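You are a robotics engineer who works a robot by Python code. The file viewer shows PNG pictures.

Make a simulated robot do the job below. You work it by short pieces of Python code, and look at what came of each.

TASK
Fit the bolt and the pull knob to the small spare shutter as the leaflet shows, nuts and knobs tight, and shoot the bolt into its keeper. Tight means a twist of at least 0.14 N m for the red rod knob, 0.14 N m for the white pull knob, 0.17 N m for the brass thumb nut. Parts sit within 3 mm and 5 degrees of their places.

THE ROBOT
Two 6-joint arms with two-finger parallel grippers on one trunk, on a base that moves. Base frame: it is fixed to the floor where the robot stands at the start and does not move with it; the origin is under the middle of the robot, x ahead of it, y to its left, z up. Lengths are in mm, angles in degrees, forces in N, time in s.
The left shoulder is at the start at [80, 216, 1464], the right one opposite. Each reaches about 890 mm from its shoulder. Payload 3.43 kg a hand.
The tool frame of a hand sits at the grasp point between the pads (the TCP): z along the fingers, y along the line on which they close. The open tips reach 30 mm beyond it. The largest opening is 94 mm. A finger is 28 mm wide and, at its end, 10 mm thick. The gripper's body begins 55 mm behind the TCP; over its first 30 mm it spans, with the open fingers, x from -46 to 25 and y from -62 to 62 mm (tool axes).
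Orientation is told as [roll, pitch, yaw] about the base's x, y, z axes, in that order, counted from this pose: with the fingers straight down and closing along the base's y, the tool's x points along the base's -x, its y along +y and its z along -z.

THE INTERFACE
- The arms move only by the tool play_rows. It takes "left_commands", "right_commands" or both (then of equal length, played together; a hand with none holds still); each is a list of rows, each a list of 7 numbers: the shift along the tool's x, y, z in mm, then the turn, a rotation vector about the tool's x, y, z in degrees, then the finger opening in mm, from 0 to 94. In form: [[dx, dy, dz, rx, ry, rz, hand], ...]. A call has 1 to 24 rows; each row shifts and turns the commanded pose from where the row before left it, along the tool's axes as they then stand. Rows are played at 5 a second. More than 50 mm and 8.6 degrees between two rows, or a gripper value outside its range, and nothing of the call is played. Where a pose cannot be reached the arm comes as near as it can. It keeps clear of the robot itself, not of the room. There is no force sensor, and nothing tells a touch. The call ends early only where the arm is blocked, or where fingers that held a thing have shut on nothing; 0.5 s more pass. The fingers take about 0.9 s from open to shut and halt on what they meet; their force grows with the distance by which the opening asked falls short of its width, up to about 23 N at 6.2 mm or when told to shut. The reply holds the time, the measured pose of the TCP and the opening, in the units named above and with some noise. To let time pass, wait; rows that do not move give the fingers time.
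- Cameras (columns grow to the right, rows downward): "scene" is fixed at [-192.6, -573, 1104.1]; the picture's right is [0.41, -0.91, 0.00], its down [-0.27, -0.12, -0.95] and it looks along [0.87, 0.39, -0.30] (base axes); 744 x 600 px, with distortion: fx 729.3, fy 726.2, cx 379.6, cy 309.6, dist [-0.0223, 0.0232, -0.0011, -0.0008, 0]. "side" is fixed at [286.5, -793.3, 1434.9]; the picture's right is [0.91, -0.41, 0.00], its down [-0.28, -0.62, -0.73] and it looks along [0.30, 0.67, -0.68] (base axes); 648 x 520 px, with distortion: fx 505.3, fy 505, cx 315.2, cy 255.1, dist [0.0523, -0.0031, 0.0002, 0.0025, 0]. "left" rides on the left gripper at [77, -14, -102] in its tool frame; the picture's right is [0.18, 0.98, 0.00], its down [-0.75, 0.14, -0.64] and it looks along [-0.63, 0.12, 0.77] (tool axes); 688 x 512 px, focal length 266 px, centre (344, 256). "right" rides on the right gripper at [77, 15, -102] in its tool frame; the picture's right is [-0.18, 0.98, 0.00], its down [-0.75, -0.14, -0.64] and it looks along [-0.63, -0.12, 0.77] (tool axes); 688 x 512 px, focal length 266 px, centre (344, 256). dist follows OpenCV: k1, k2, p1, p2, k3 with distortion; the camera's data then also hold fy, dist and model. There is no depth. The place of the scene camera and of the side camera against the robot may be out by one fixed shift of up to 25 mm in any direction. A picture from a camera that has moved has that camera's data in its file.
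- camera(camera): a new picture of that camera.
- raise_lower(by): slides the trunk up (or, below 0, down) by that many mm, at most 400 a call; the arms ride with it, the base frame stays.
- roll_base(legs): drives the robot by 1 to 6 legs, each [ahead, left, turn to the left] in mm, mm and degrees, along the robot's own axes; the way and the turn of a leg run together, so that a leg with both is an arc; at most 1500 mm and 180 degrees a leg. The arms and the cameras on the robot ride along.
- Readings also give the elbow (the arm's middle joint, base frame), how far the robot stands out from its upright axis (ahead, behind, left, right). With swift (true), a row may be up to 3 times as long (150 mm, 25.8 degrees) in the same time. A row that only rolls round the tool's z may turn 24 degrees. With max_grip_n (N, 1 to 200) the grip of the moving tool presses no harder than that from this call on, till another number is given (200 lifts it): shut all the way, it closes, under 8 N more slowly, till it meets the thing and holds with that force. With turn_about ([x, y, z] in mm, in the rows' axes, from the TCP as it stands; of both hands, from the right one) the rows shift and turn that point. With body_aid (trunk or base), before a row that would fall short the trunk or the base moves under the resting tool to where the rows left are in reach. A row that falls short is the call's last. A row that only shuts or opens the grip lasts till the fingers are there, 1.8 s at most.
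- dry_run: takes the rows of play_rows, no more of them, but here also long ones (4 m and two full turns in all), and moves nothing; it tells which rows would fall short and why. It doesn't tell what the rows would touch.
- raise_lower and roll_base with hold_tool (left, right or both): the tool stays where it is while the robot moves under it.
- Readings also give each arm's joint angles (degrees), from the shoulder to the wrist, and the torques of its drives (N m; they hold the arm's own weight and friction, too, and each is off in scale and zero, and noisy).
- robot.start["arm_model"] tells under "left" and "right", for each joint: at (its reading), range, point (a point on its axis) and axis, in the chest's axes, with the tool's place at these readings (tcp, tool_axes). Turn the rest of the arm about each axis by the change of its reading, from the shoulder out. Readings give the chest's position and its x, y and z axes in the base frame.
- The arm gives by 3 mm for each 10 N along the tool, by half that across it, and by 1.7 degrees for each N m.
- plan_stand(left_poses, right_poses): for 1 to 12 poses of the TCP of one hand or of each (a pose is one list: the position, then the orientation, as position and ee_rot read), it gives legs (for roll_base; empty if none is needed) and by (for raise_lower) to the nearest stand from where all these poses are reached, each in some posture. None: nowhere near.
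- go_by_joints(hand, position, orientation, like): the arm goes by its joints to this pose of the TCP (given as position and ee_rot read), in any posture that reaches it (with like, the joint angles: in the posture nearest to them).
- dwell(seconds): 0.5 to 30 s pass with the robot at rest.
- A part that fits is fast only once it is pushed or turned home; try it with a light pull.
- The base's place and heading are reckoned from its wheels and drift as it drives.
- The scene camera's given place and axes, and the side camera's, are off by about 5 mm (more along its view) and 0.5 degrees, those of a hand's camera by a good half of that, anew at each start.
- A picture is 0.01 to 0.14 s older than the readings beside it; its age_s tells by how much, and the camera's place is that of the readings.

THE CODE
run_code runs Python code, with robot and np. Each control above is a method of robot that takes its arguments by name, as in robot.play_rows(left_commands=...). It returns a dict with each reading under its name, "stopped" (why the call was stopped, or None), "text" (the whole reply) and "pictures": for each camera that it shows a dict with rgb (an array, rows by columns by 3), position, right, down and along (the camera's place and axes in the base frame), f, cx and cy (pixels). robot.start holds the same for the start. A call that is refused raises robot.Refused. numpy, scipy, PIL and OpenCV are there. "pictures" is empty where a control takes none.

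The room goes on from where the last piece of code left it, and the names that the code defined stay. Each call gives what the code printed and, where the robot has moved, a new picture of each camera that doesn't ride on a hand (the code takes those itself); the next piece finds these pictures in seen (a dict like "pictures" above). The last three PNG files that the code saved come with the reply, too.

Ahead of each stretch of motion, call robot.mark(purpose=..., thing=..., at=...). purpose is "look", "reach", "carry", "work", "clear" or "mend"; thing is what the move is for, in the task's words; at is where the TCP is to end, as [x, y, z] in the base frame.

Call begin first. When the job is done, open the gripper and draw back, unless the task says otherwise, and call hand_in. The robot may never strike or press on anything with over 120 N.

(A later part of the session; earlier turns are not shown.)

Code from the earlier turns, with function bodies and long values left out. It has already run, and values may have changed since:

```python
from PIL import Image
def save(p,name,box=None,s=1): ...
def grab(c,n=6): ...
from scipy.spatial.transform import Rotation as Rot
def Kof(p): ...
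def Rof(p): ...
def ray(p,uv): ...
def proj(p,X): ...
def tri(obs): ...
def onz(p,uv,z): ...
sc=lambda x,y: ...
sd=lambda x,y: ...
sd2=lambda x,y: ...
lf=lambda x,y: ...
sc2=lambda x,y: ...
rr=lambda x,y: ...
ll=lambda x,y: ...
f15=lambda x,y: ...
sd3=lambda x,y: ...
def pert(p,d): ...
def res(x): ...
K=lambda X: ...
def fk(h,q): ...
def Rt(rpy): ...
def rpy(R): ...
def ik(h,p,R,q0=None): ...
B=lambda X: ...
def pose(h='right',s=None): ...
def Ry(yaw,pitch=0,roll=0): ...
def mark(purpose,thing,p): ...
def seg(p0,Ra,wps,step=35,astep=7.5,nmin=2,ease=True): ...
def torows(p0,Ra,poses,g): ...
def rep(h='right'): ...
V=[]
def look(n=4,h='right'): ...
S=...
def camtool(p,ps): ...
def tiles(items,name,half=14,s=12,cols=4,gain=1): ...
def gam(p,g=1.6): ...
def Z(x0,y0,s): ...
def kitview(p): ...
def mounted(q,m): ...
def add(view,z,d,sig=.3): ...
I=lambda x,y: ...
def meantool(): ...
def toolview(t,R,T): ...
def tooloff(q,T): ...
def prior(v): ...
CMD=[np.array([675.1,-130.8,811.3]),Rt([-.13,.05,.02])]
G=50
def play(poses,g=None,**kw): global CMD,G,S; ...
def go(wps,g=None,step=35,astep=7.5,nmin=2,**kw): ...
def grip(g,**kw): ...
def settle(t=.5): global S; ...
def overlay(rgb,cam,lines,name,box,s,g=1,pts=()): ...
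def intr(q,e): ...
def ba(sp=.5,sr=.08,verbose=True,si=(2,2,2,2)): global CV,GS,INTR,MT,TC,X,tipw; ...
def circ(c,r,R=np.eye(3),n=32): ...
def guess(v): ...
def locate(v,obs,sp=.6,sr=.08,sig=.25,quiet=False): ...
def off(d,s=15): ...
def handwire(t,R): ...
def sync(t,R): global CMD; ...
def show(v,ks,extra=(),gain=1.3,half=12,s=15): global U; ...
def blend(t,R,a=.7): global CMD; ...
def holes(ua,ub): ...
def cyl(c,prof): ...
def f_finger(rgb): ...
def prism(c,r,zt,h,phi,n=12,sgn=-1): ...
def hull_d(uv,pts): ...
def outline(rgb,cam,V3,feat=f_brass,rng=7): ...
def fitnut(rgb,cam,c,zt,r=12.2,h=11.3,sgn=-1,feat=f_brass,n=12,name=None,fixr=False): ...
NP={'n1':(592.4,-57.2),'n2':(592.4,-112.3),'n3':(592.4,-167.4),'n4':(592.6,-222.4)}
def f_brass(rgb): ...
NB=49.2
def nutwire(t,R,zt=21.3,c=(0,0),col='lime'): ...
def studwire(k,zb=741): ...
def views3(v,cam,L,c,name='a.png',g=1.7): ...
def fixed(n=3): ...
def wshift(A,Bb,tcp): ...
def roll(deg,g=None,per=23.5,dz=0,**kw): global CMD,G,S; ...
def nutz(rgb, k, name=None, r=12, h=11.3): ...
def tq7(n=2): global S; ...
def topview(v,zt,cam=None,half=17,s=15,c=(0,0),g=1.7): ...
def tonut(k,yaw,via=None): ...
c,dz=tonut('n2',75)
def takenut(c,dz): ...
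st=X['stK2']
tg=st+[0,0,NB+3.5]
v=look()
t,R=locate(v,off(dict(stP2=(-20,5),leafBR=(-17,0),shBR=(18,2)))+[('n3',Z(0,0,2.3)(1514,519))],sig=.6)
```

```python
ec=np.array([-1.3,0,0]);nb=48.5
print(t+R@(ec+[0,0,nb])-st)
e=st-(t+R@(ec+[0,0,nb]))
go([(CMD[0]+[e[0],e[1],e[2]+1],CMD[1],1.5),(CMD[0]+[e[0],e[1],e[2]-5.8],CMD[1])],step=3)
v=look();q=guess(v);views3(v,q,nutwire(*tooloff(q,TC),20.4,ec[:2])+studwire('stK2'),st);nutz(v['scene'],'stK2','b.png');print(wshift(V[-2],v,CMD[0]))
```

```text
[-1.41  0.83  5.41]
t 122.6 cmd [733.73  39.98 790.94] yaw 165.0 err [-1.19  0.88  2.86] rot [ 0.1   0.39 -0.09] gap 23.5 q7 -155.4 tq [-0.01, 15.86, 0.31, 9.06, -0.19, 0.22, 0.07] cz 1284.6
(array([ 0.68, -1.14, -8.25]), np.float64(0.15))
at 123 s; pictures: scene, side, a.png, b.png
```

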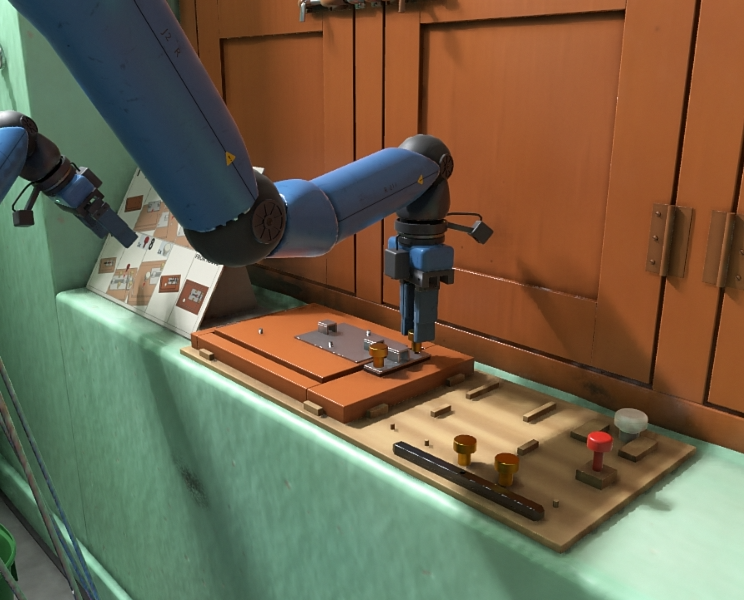

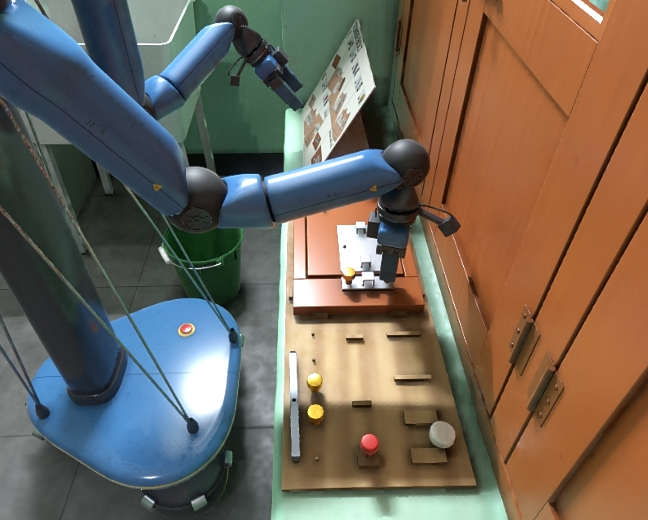

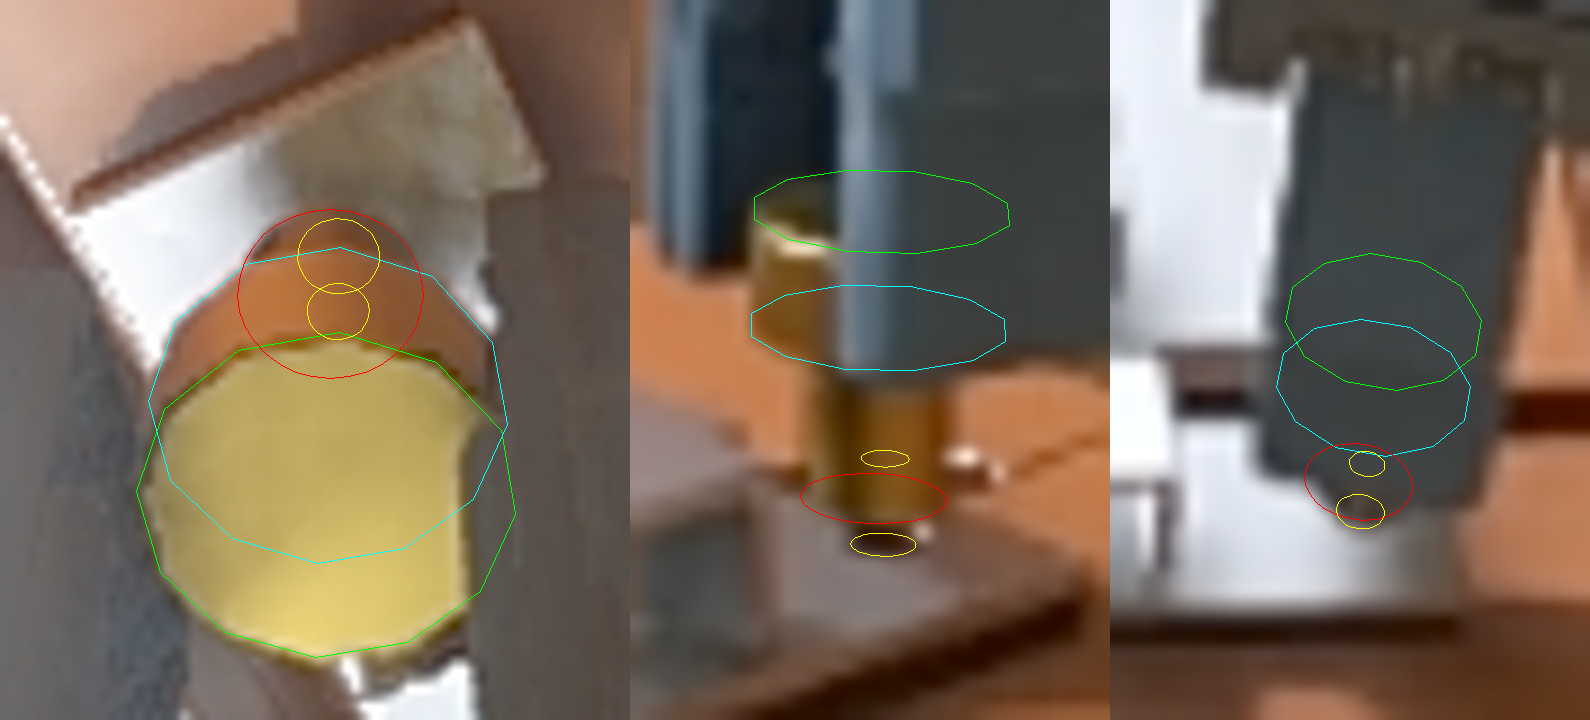

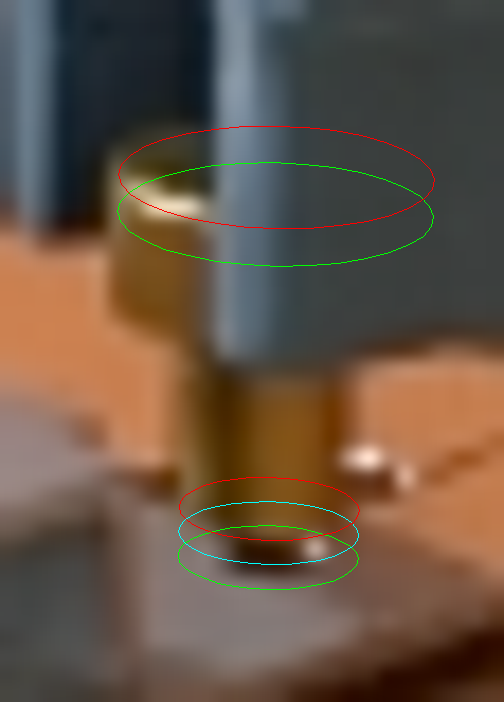

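```python
def roll_about(deg,ec):
    global CMD
    c=CMD[0]+CMD[1]@ec
    try: roll(deg,turn_about=[float(x) for x in ec])
    except robot.Refused as ex:
        print('refused',ex)
        for k in range(2): roll(deg/2,per=8.4,turn_about=[float(x) for x in ec])
    CMD[0]=c-CMD[1]@ec;return c
mark('work','brass thumb nut',np.r_[st[:2],790])
cax=roll_about(320,ec);print(cax,CMD[0],pose()[0])
v=look();q=guess(v);views3(v,q,nutwire(*tooloff(q,TC),20.4,ec[:2]),st);nutz(v['scene'],'stK2','b.png')
```

```text
t 125.9 yaw -155.0 z 790.9 err [-0.91  1.76  2.96] rot [ 0.    0.   -0.09] gap 23.5 q7 165.0 tq [0.57, 16.35, 0.28, 8.3, 0.01, 0.25, 0.06]
[732.47  40.31 790.94] [733.65  40.86 790.94] [732.82  41.74 793.9 ]
at 126 s; pictures: scene, side, a.png, b.png
```

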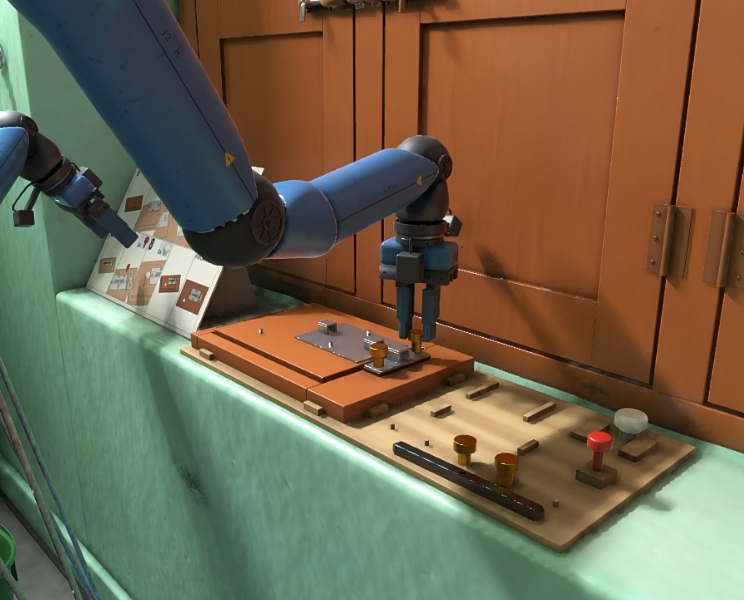

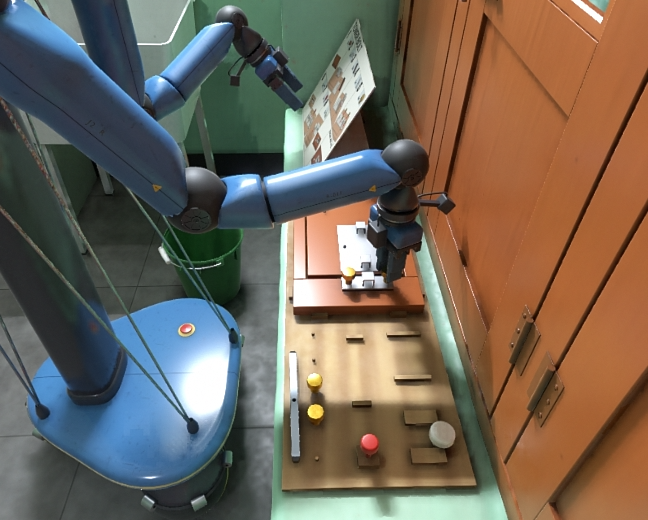

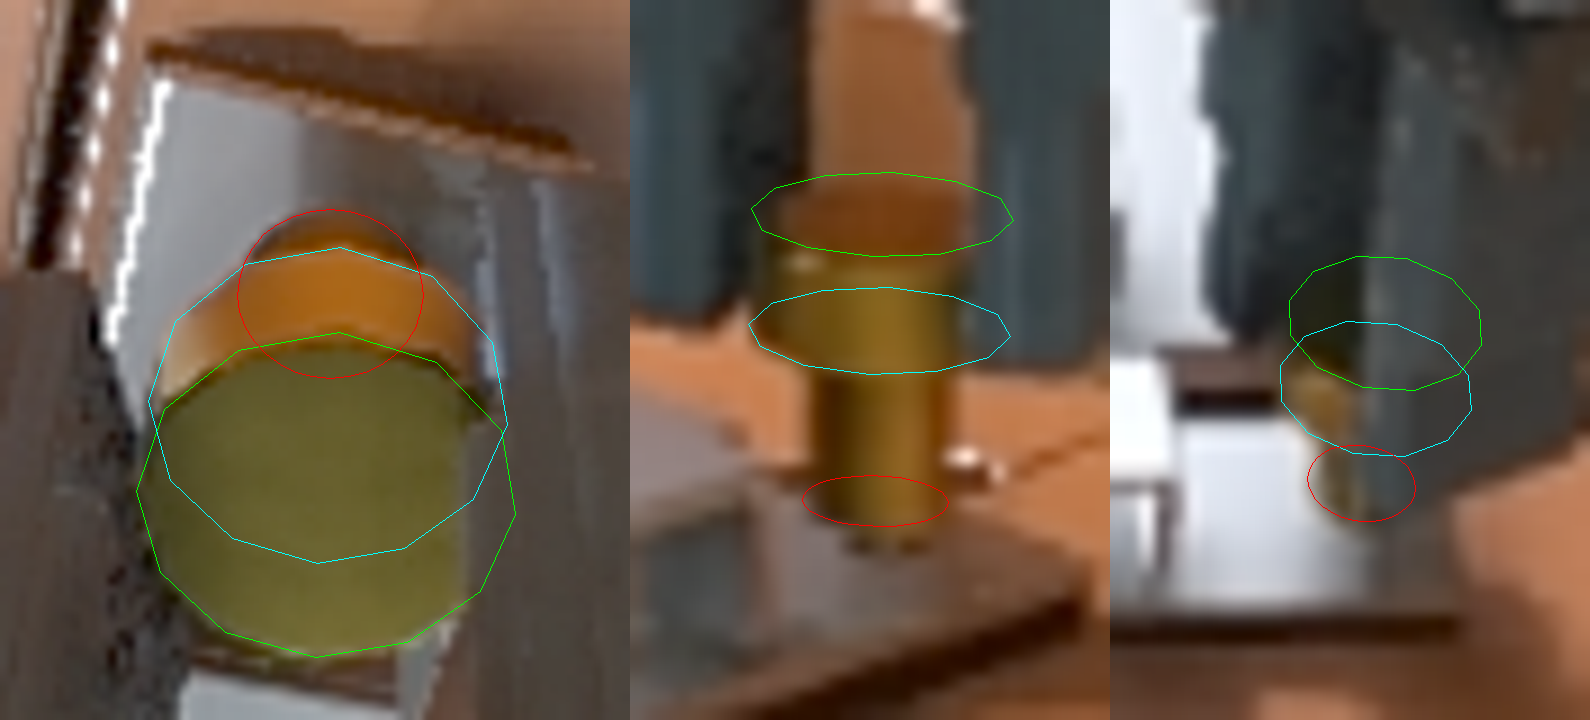

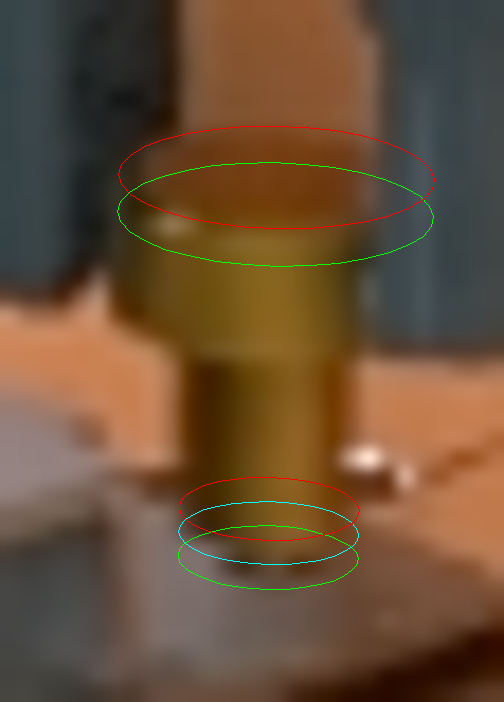

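```python
def regrip(back,shift=(0,0,0),op=31):
    """open, shift a little (kit frame), wind the wrist back, close"""
    global S,CMD,G
    n=int(np.ceil((back-6)/23.9));d=CMD[1].T@np.array(shift,float)
    rows=[[0,0,0,0,0,0,op],[float(d[0]),float(d[1]),float(d[2]),0,0,-6,op]]+[[0,0,0,0,0,-(back-6)/n,op]]*n
    S=robot.play_rows(right_commands=rows);G=op
    CMD=[CMD[0]+shift,CMD[1]@Rot.from_euler('z',-back,degrees=True).as_matrix()]
    if S['stopped']: print(S['text']);raise RuntimeError('stopped')
    grip(0)
turned=320;pics=[]
for i in range(3):
    regrip(325,(cax-CMD[0]) if i==0 else np.array([0,0,-.6]))
    tq=roll(325);turned+=325;v=look(2);v.update(fixed(2));pics.append(v)
    if tq>.13: break
Image.fromarray(np.hstack([nutz(w['scene'],'stK2') for w in pics])).save('b.png');Image.fromarray(np.hstack([topview(w,21,s=11) for w in pics])).save('a.png')
```

```text
t 130.7 cmd [732.47  40.31 790.94] yaw 170.0 err [0.12 0.68 1.96] rot [0.03 0.2  0.41] gap 23.5 q7 -160.6 tq [0.2, 17.55, 0.29, 9.78, 0.02, 0.08, 0.02] cz 1284.5
t 133.9 yaw -155.0 z 790.9 err [-1.87  1.79  0.66] rot [-0.05 -0.13  0.21] gap 23.5 q7 164.5 tq [0.19, 17.1, 0.27, 8.89, -0.23, -0.19, -0.02]
t 138.9 cmd [732.47  40.31 790.34] yaw 170.0 err [-1.58  0.07  1.56] rot [0.02 0.1  0.51] gap 23.4 q7 -160.6 tq [0.27, 17.48, 0.28, 9.67, -0.06, 0.0, -0.02] cz 1284.5
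t 142.1 yaw -155.0 z 790.3 err [-0.23  0.75 -0.64] rot [ 0.22 -0.01  0.31] gap 23.4 q7 164.4 tq [1.9, 18.68, 0.27, 11.45, -0.93, 0.13, 0.07]
t 147.0 cmd [732.47  40.31 789.74] yaw 170.0 err [-0.96  1.2   2.26] rot [0.12 0.08 0.51] gap 23.4 q7 -160.8 tq [0.26, 17.53, 0.31, 8.98, -0.19, 0.03, 0.07] cz 1283.4
t 150.3 yaw -155.0 z 789.7 err [-0.95  1.42  1.36] rot [-0.   -0.22  0.61] gap 23.4 q7 164.2 tq [0.2, 17.54, 0.25, 9.2, -0.04, 0.06, -0.03]
at 150 s; pictures: scene, side, b.png, a.png
```

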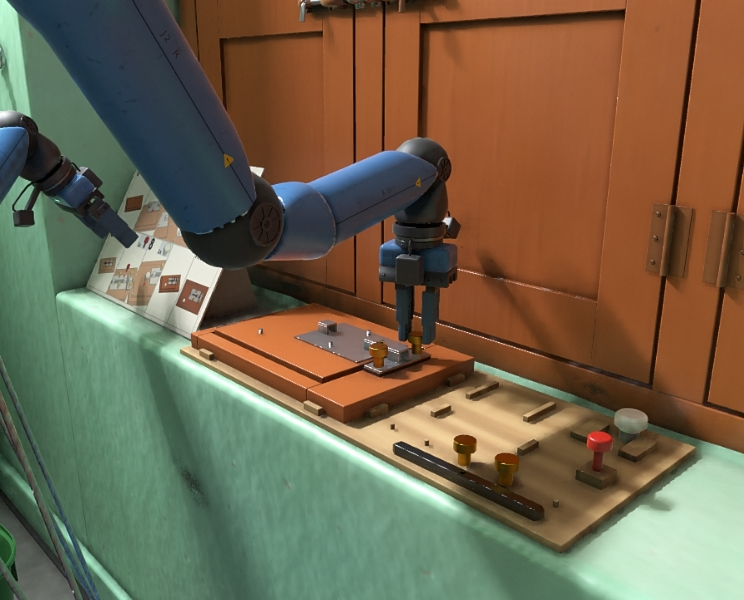

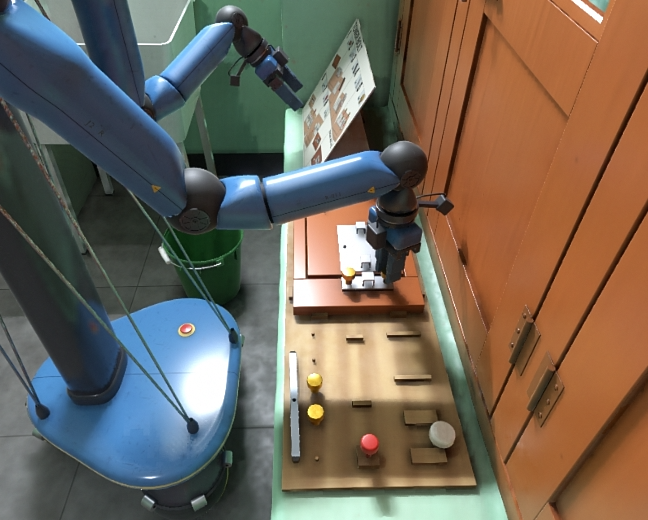

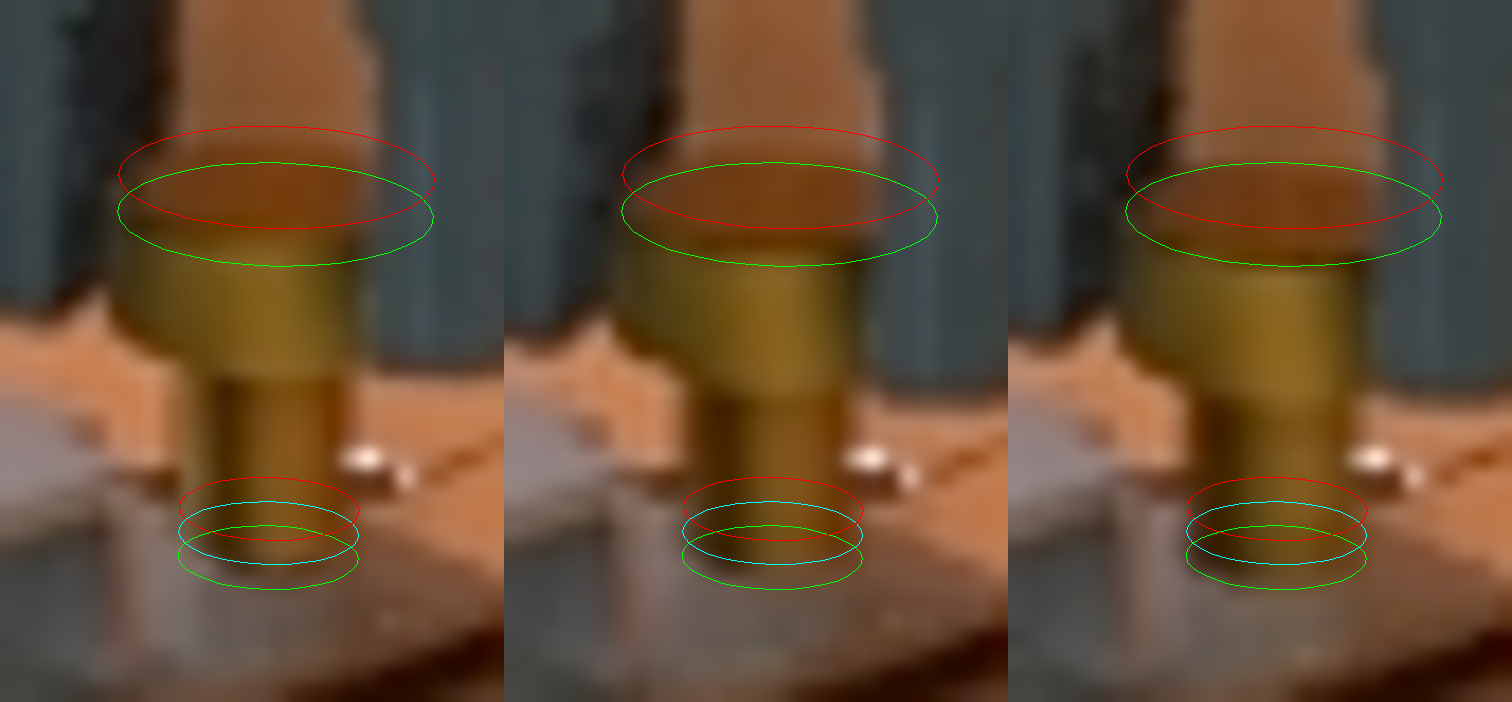

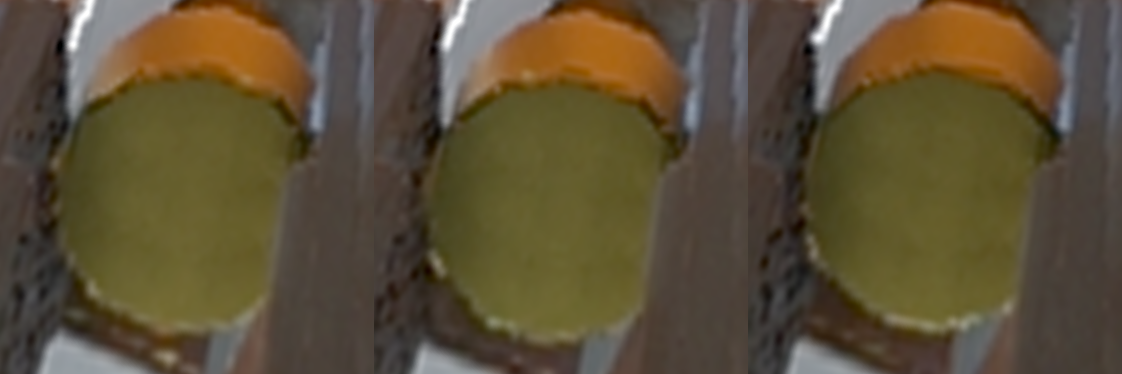

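```python
def tighten(first,limit=166,thr=.14,zt=21.5,half=17):
    global turned
    vs=[];tq=roll(first);turned+=first;vs.append(look(2));hits=int(tq>thr)
    while hits<2:
        room=limit-S['right_joint angles'][6]
        if room<10: break
        a=min(20 if hits else 47,room);tq=roll(a);turned+=a;vs.append(look(2));hits=hits+1 if tq>thr else 0
    Image.fromarray(np.hstack([topview(w,zt,half=half,s=int(190/half)) for w in vs[-4:]])).save('a.png');print('turned',turned,'hits',hits);return hits
regrip(325,np.array([0,0,-.3]));tighten(141)
nutz(fixed()['scene'],'stK2','b.png')
```

```text
t 155.2 cmd [732.47  40.31 789.44] yaw 170.0 err [-0.3   0.39  1.36] rot [0.21 0.06 0.61] gap 23.5 q7 -161.0 tq [0.75, 17.42, 0.35, 10.01, 0.01, 0.04, 0.0] cz 1283.4
t 157.3 yaw 29.0 z 789.4 err [-1.47 -0.43  0.16] rot [-0.1   0.17  0.41] gap 23.5 q7 -19.7 tq [0.44, 21.61, 0.36, 12.18, -0.35, 0.63, 0.0]
t 158.1 yaw -18.0 z 789.4 err [-0.54  0.18 -0.14] rot [0.28 0.23 1.01] gap 23.5 q7 26.6 tq [1.33, 19.12, 0.34, 10.66, -0.51, -0.01, 0.24]
t 158.7 yaw -38.0 z 789.4 err [-0.56  0.5   0.86] rot [0.42 0.05 0.61] gap 23.5 q7 46.8 tq [1.47, 17.21, 0.27, 10.45, -0.41, -0.2, 0.2]
turned 1503 hits 2
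at 159 s; pictures: scene, side, a.png, b.png
```

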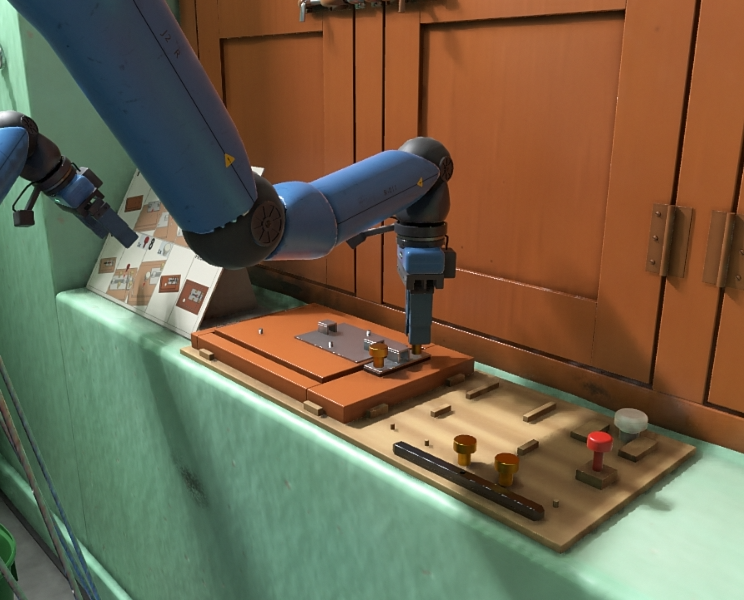

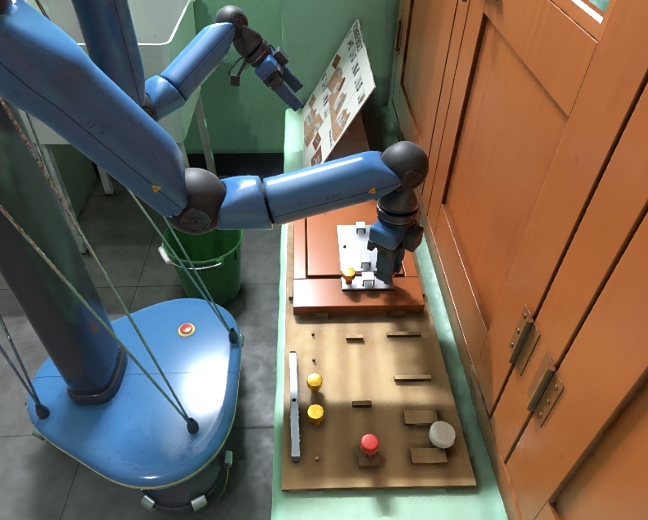

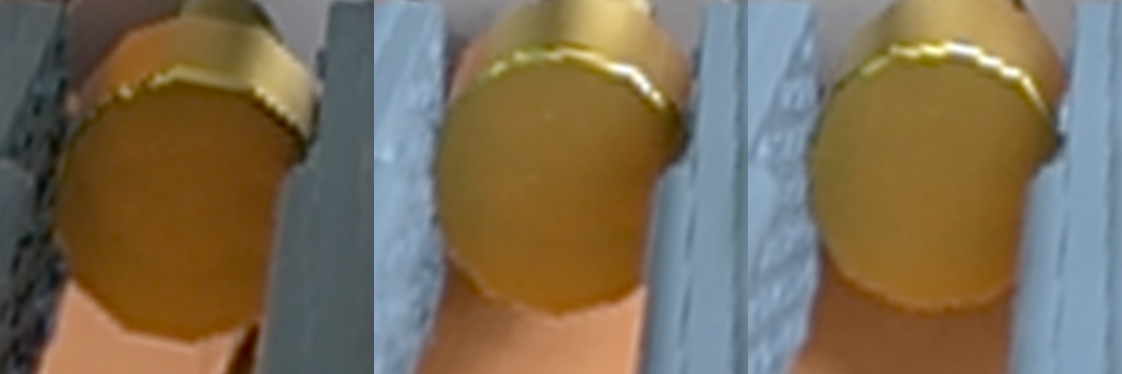

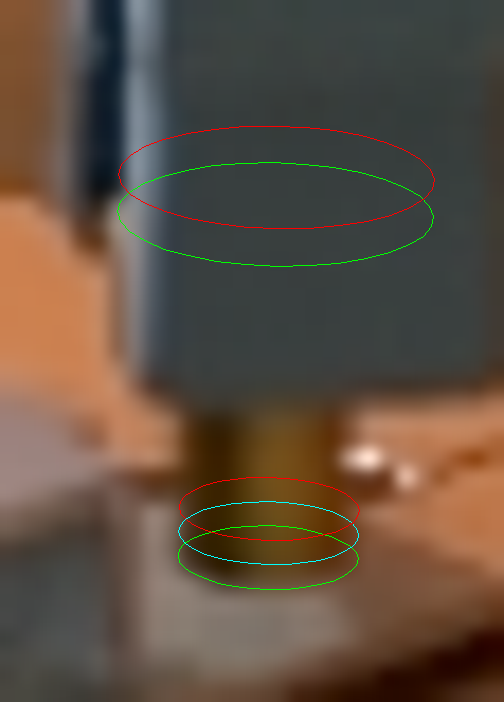

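```python
mark('clear','brass thumb nut',np.r_[CMD[0][:2],809]);grip(34)
c,dz=tonut('n3',60)
assert np.linalg.norm(c)<3
takenut(c*.7,dz)
st=X['stP2'];tg=st+[0,0,NB+3.5]
mark('carry','brass thumb nut',st+[0,0,NB-4])
go([(CMD[0]+[0,0,18],CMD[1],1.5),((630,-90,828),Ry(88)),((700,60,832),Ry(135)),((728,128,820),Ry(158)),(tg+[0,0,4],Ry(170)),(tg,Ry(170),2)],astep=8)
v=look();show(v,['stP1','stW','leafBR','shBR']);save(v,'r.png',(0,0,688,340),2.3)
q=guess(v);views3(v,q,nutwire(*tooloff(q,TC),21)+studwire('stP2'),st)
```

```text
t 160.1 cmd [732.47  40.31 789.44] yaw -38.0 err [-0.33  2.01  1.06] rot [0.34 0.12 0.61] gap 34.4 q7 47.0 tq [0.12, 17.13, 0.3, 10.04, -0.01, 0.02, 0.04] cz 1283.4
t 163.4 cmd [ 592.4 -167.4  771.3] yaw 60.0 err [ 0.99 -0.51  2.3 ] rot [-0.03  0.36  0.81] gap 34.4 q7 -79.3 tq [0.36, 10.6, 0.32, 9.32, -0.13, 0.06, 0.05] cz 1283.4
nut [ 1.12  2.43 12.  ] phi 15.0 n 183 med 0.25
depth 35.46224781371416
t 164.4 cmd [ 590.53 -167.23  756.84] yaw 60.0 err [1.57 0.3  1.76] rot [0.11 0.4  0.61] gap 34.4 q7 -79.3 tq [0.04, 10.24, 0.29, 9.92, -0.01, -0.07, 0.03] cz 1283.4
t 165.2 cmd [ 590.53 -167.23  756.84] yaw 60.0 err [1.53 0.4  1.46] rot [0.11 0.4  0.61] gap 23.5 q7 -79.3 tq [0.37, 11.13, 0.23, 9.8, -0.02, 0.0, 0.01] cz 1283.4
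z 757.6397232631216
t 169.1 cmd [732.13 139.03 802.13] yaw 170.0 err [-1.69  1.51  0.67] rot [0.41 0.03 0.81] gap 23.5 q7 -150.5 tq [0.73, 18.65, 0.26, 10.43, 0.02, 0.05, 0.05] cz 1283.4
at 169 s; pictures: scene, side, t.png, r.png, a.png
```

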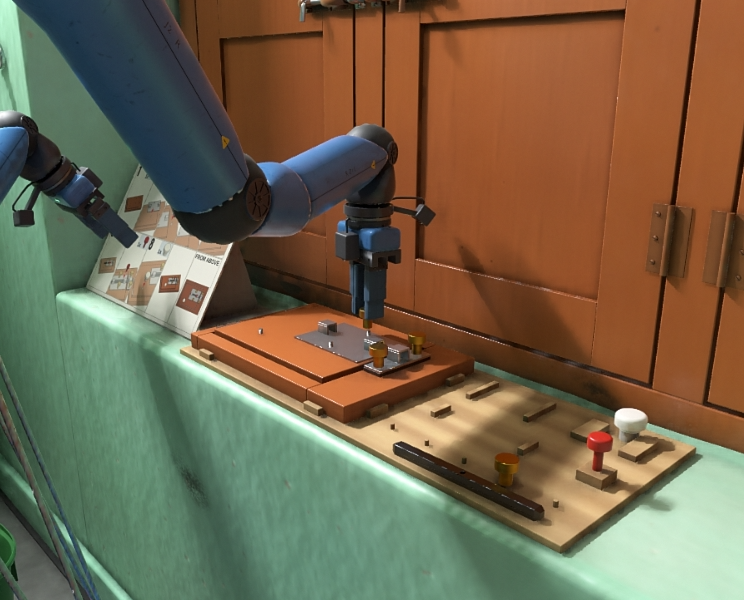

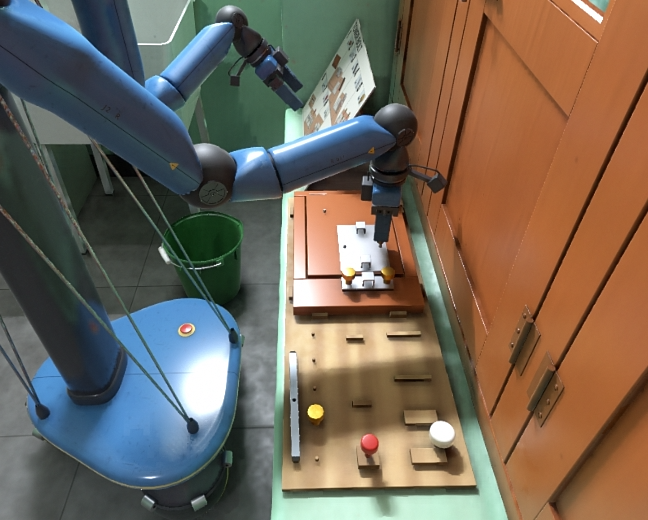

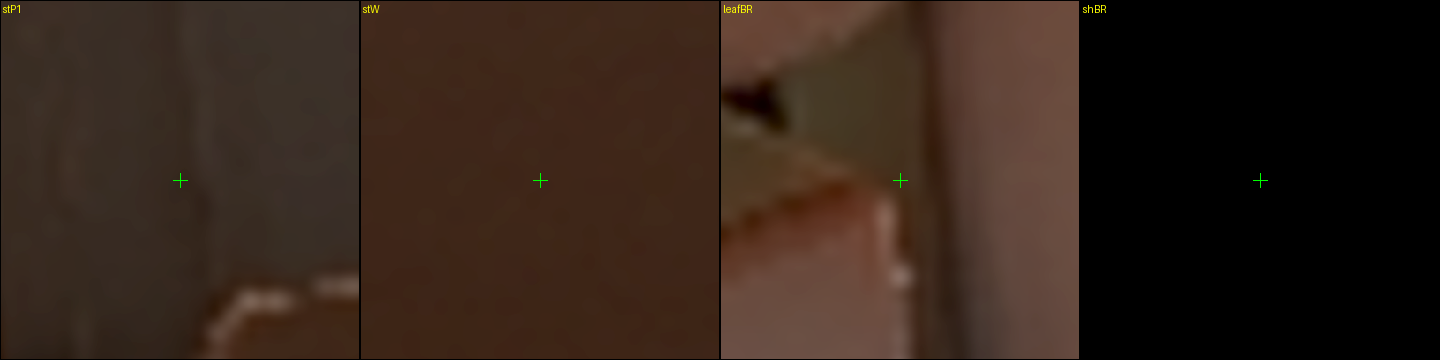

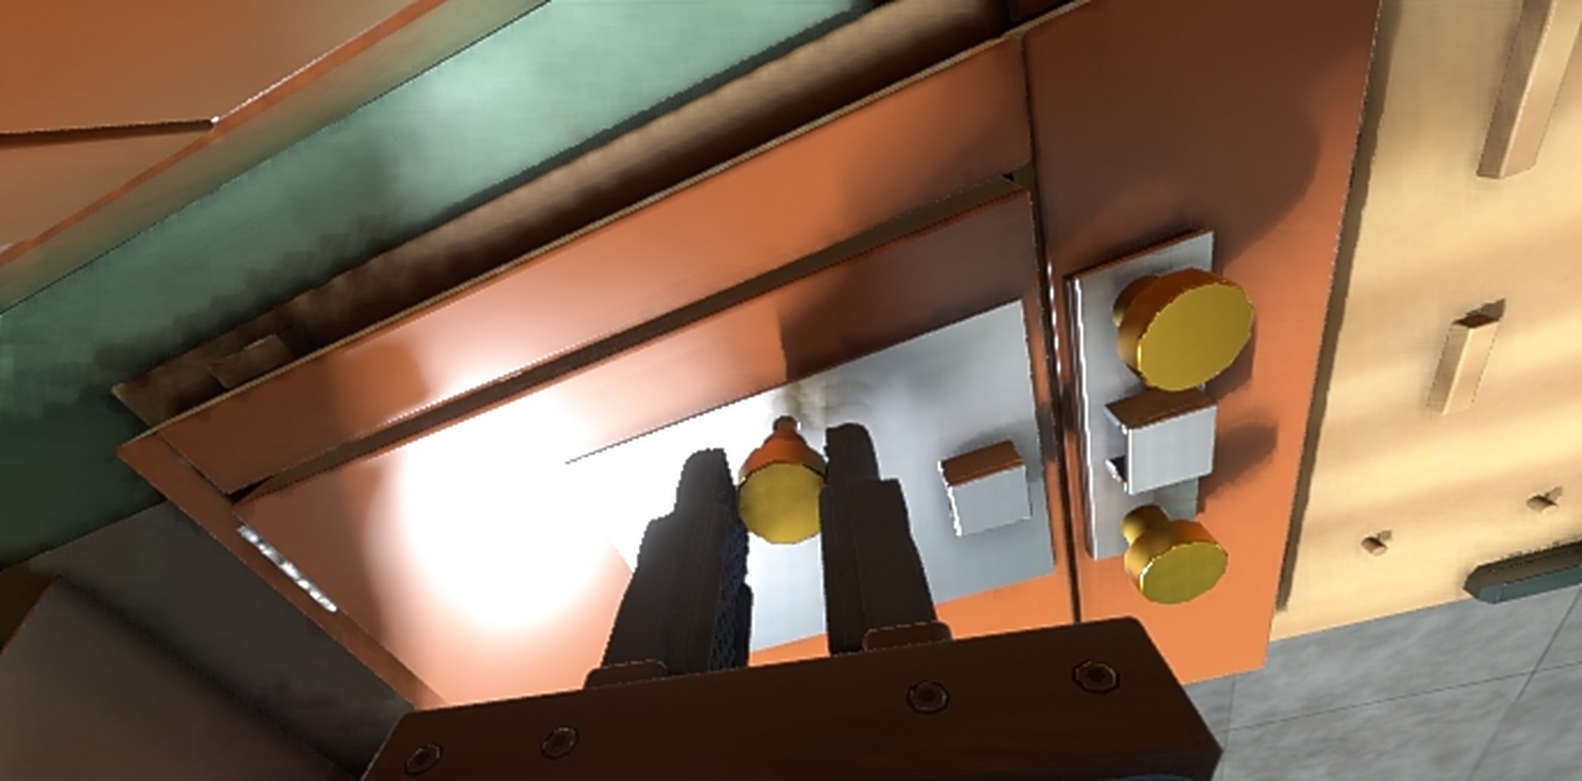

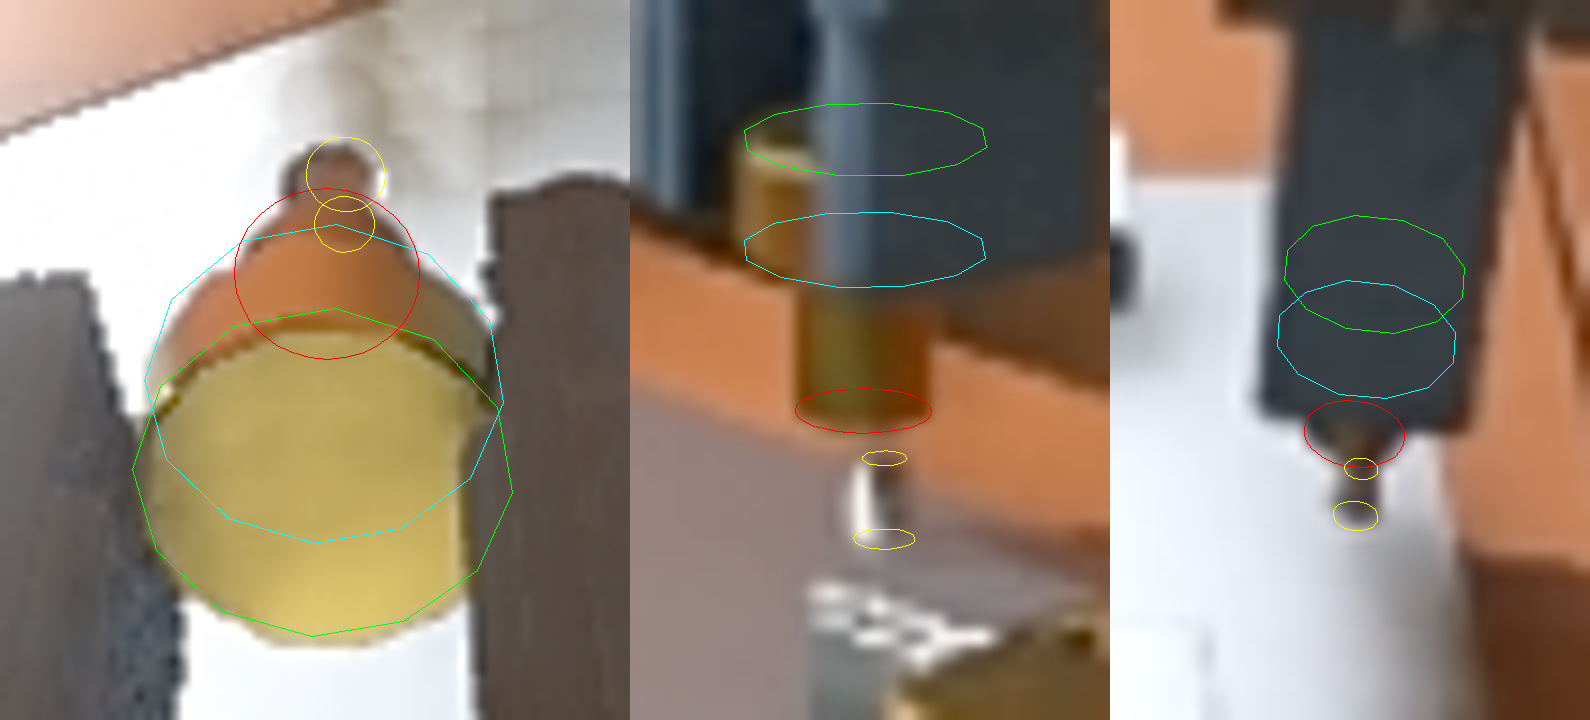

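```python
z=Z(0,0,2.3);z9=Z(305,165,9)
nt=lambda k:np.r_[X[k][:2],769.4]
t,R=locate(v,off(dict(leafBR=(-14,0)))+[('shFR',z(1266,667)),(nt('stK2'),z(1194,337)),(nt('stK1'),z(1183,573)),(np.r_[st[:2],741.3],z9(331,184)),('shBL',z(117,455))],sig=.6)
ec=np.array([-.8,0,0]);nb=48.9
e=st-(t+R@(ec+[0,0,nb]));print(e)
def seat(e,t,R,depth=5.8):
    global CMD
    CMD[1]=Rot.from_rotvec(.7*Rot.from_matrix(R@CMD[1].T).as_rotvec()).as_matrix()@CMD[1]
    Rn=Ry(rpy(CMD[1])[2]);e=e-(Rn-CMD[1])@[0,0,nb]
    go([(CMD[0]+[e[0],e[1],e[2]+1],Rn,1.5),(CMD[0]+[e[0],e[1],e[2]-depth],Rn)],step=3)
assert np.linalg.norm(e[:2])<3.2
seat(e*[.9,.9,1],t,R)
v=look();q=guess(v);views3(v,q,nutwire(*tooloff(q,TC),20.9,ec[:2])+studwire('stP2'),st);nutz(v['scene'],'stP2','b.png');print(wshift(V[-2],v,CMD[0]))
```

```text
tool [731.37 139.83 803.58] [ -0.43  -0.08 170.55] minus cmd [-0.76  0.8   1.44] d [ 0.17 -0.87  0.45  0.02 -0.06 -0.19] res [-0.52  0.78 -0.97 -0.67  0.62  0.32  0.73  0.04  1.08 -0.26 -0.85 -0.82]
[ 1.56 -1.31 -5.24]
t 170.3 cmd [733.52 138.12 791.09] yaw 170.4 err [-1.63 -0.    3.41] rot [-0.21 -0.07  0.23] gap 23.5 q7 -150.5 tq [0.83, 15.51, 0.32, 6.61, -0.12, 0.19, -0.02] cz 1284.5
(array([ 0.96,  1.06, -7.37]), np.float64(0.21))
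at 170 s; pictures: scene, side, a.png, b.png
```

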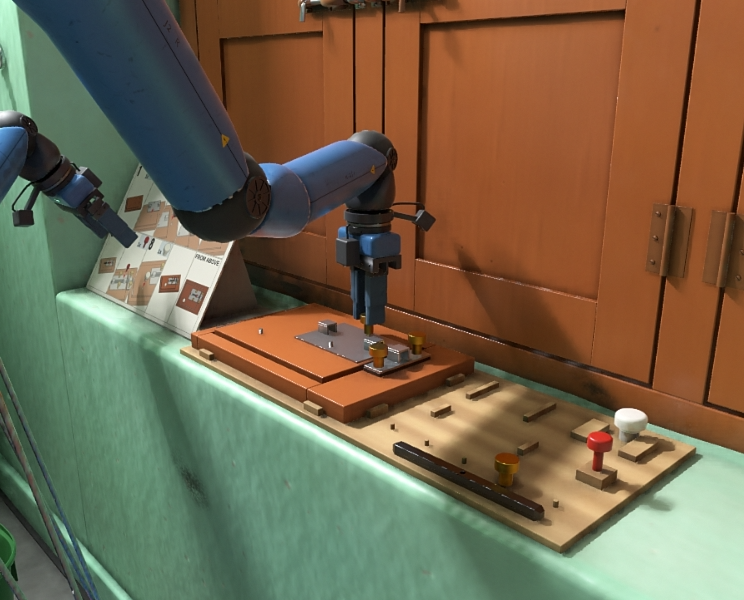

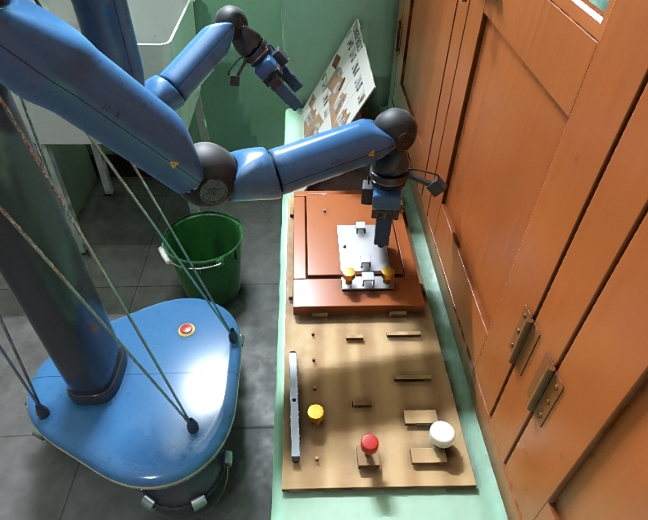

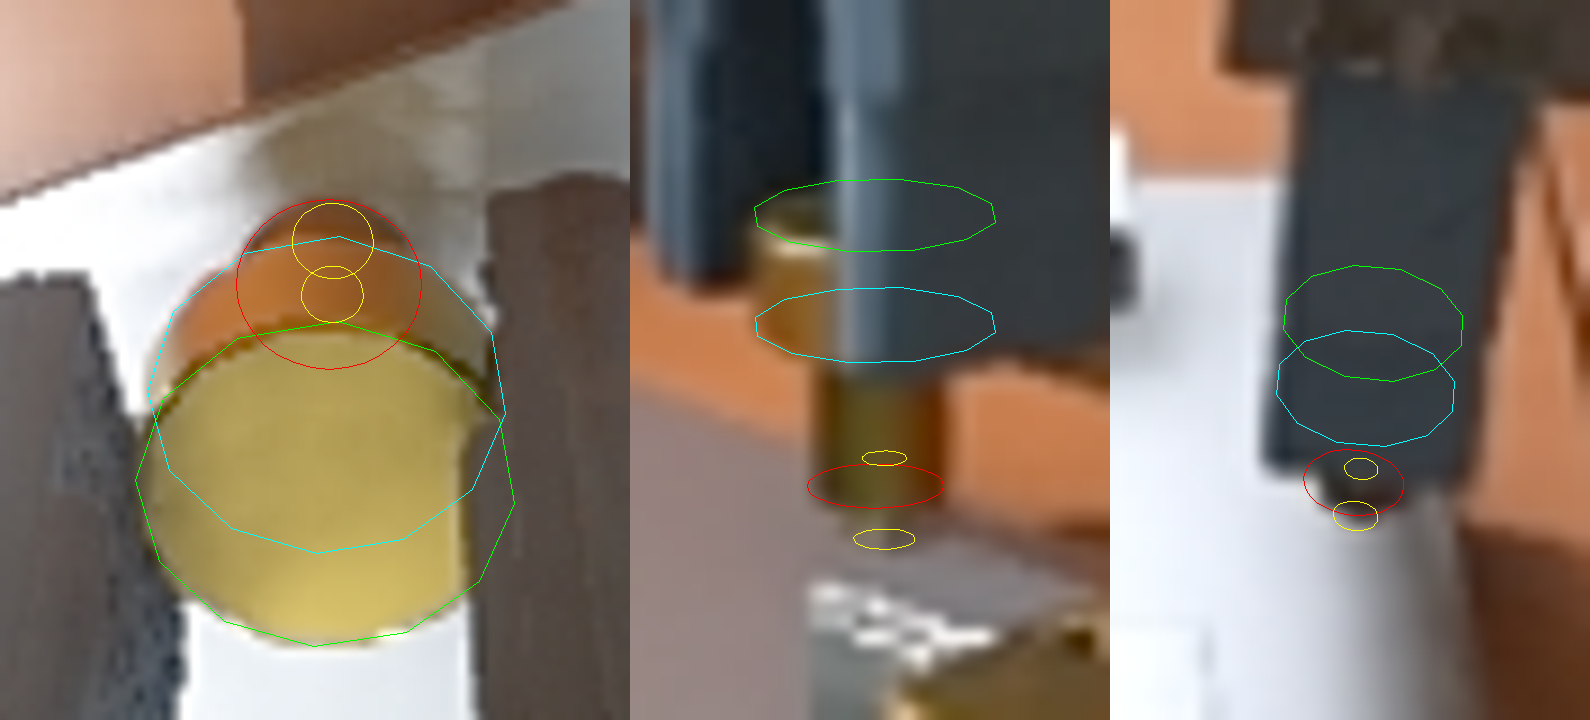

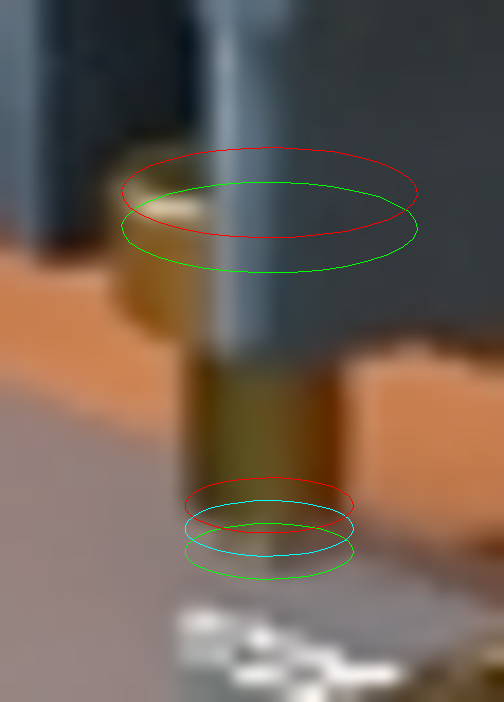

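```python
mark('work','brass thumb nut',np.r_[st[:2],790])
cax=roll_about(317,ec);turned=317
v=look();v.update(fixed());print(wshift(V[-2],v,CMD[0]))
Image.fromarray(np.hstack([nutz(w['scene'],'stP2') for w in V[-2:]])).save('b.png');Image.fromarray(np.hstack([topview(w,21,s=11) for w in V[-2:]])).save('a.png')
```

```text
t 173.7 yaw -146.6 z 791.1 err [-1.75  1.57  2.31] rot [0.03 0.14 0.23] gap 23.5 q7 166.5 tq [0.47, 17.14, 0.31, 9.13, 0.05, 0.21, 0.06]
(array([ 0.33, -1.41, -0.63]), np.float64(0.15))
at 174 s; pictures: scene, side, b.png, a.png
```

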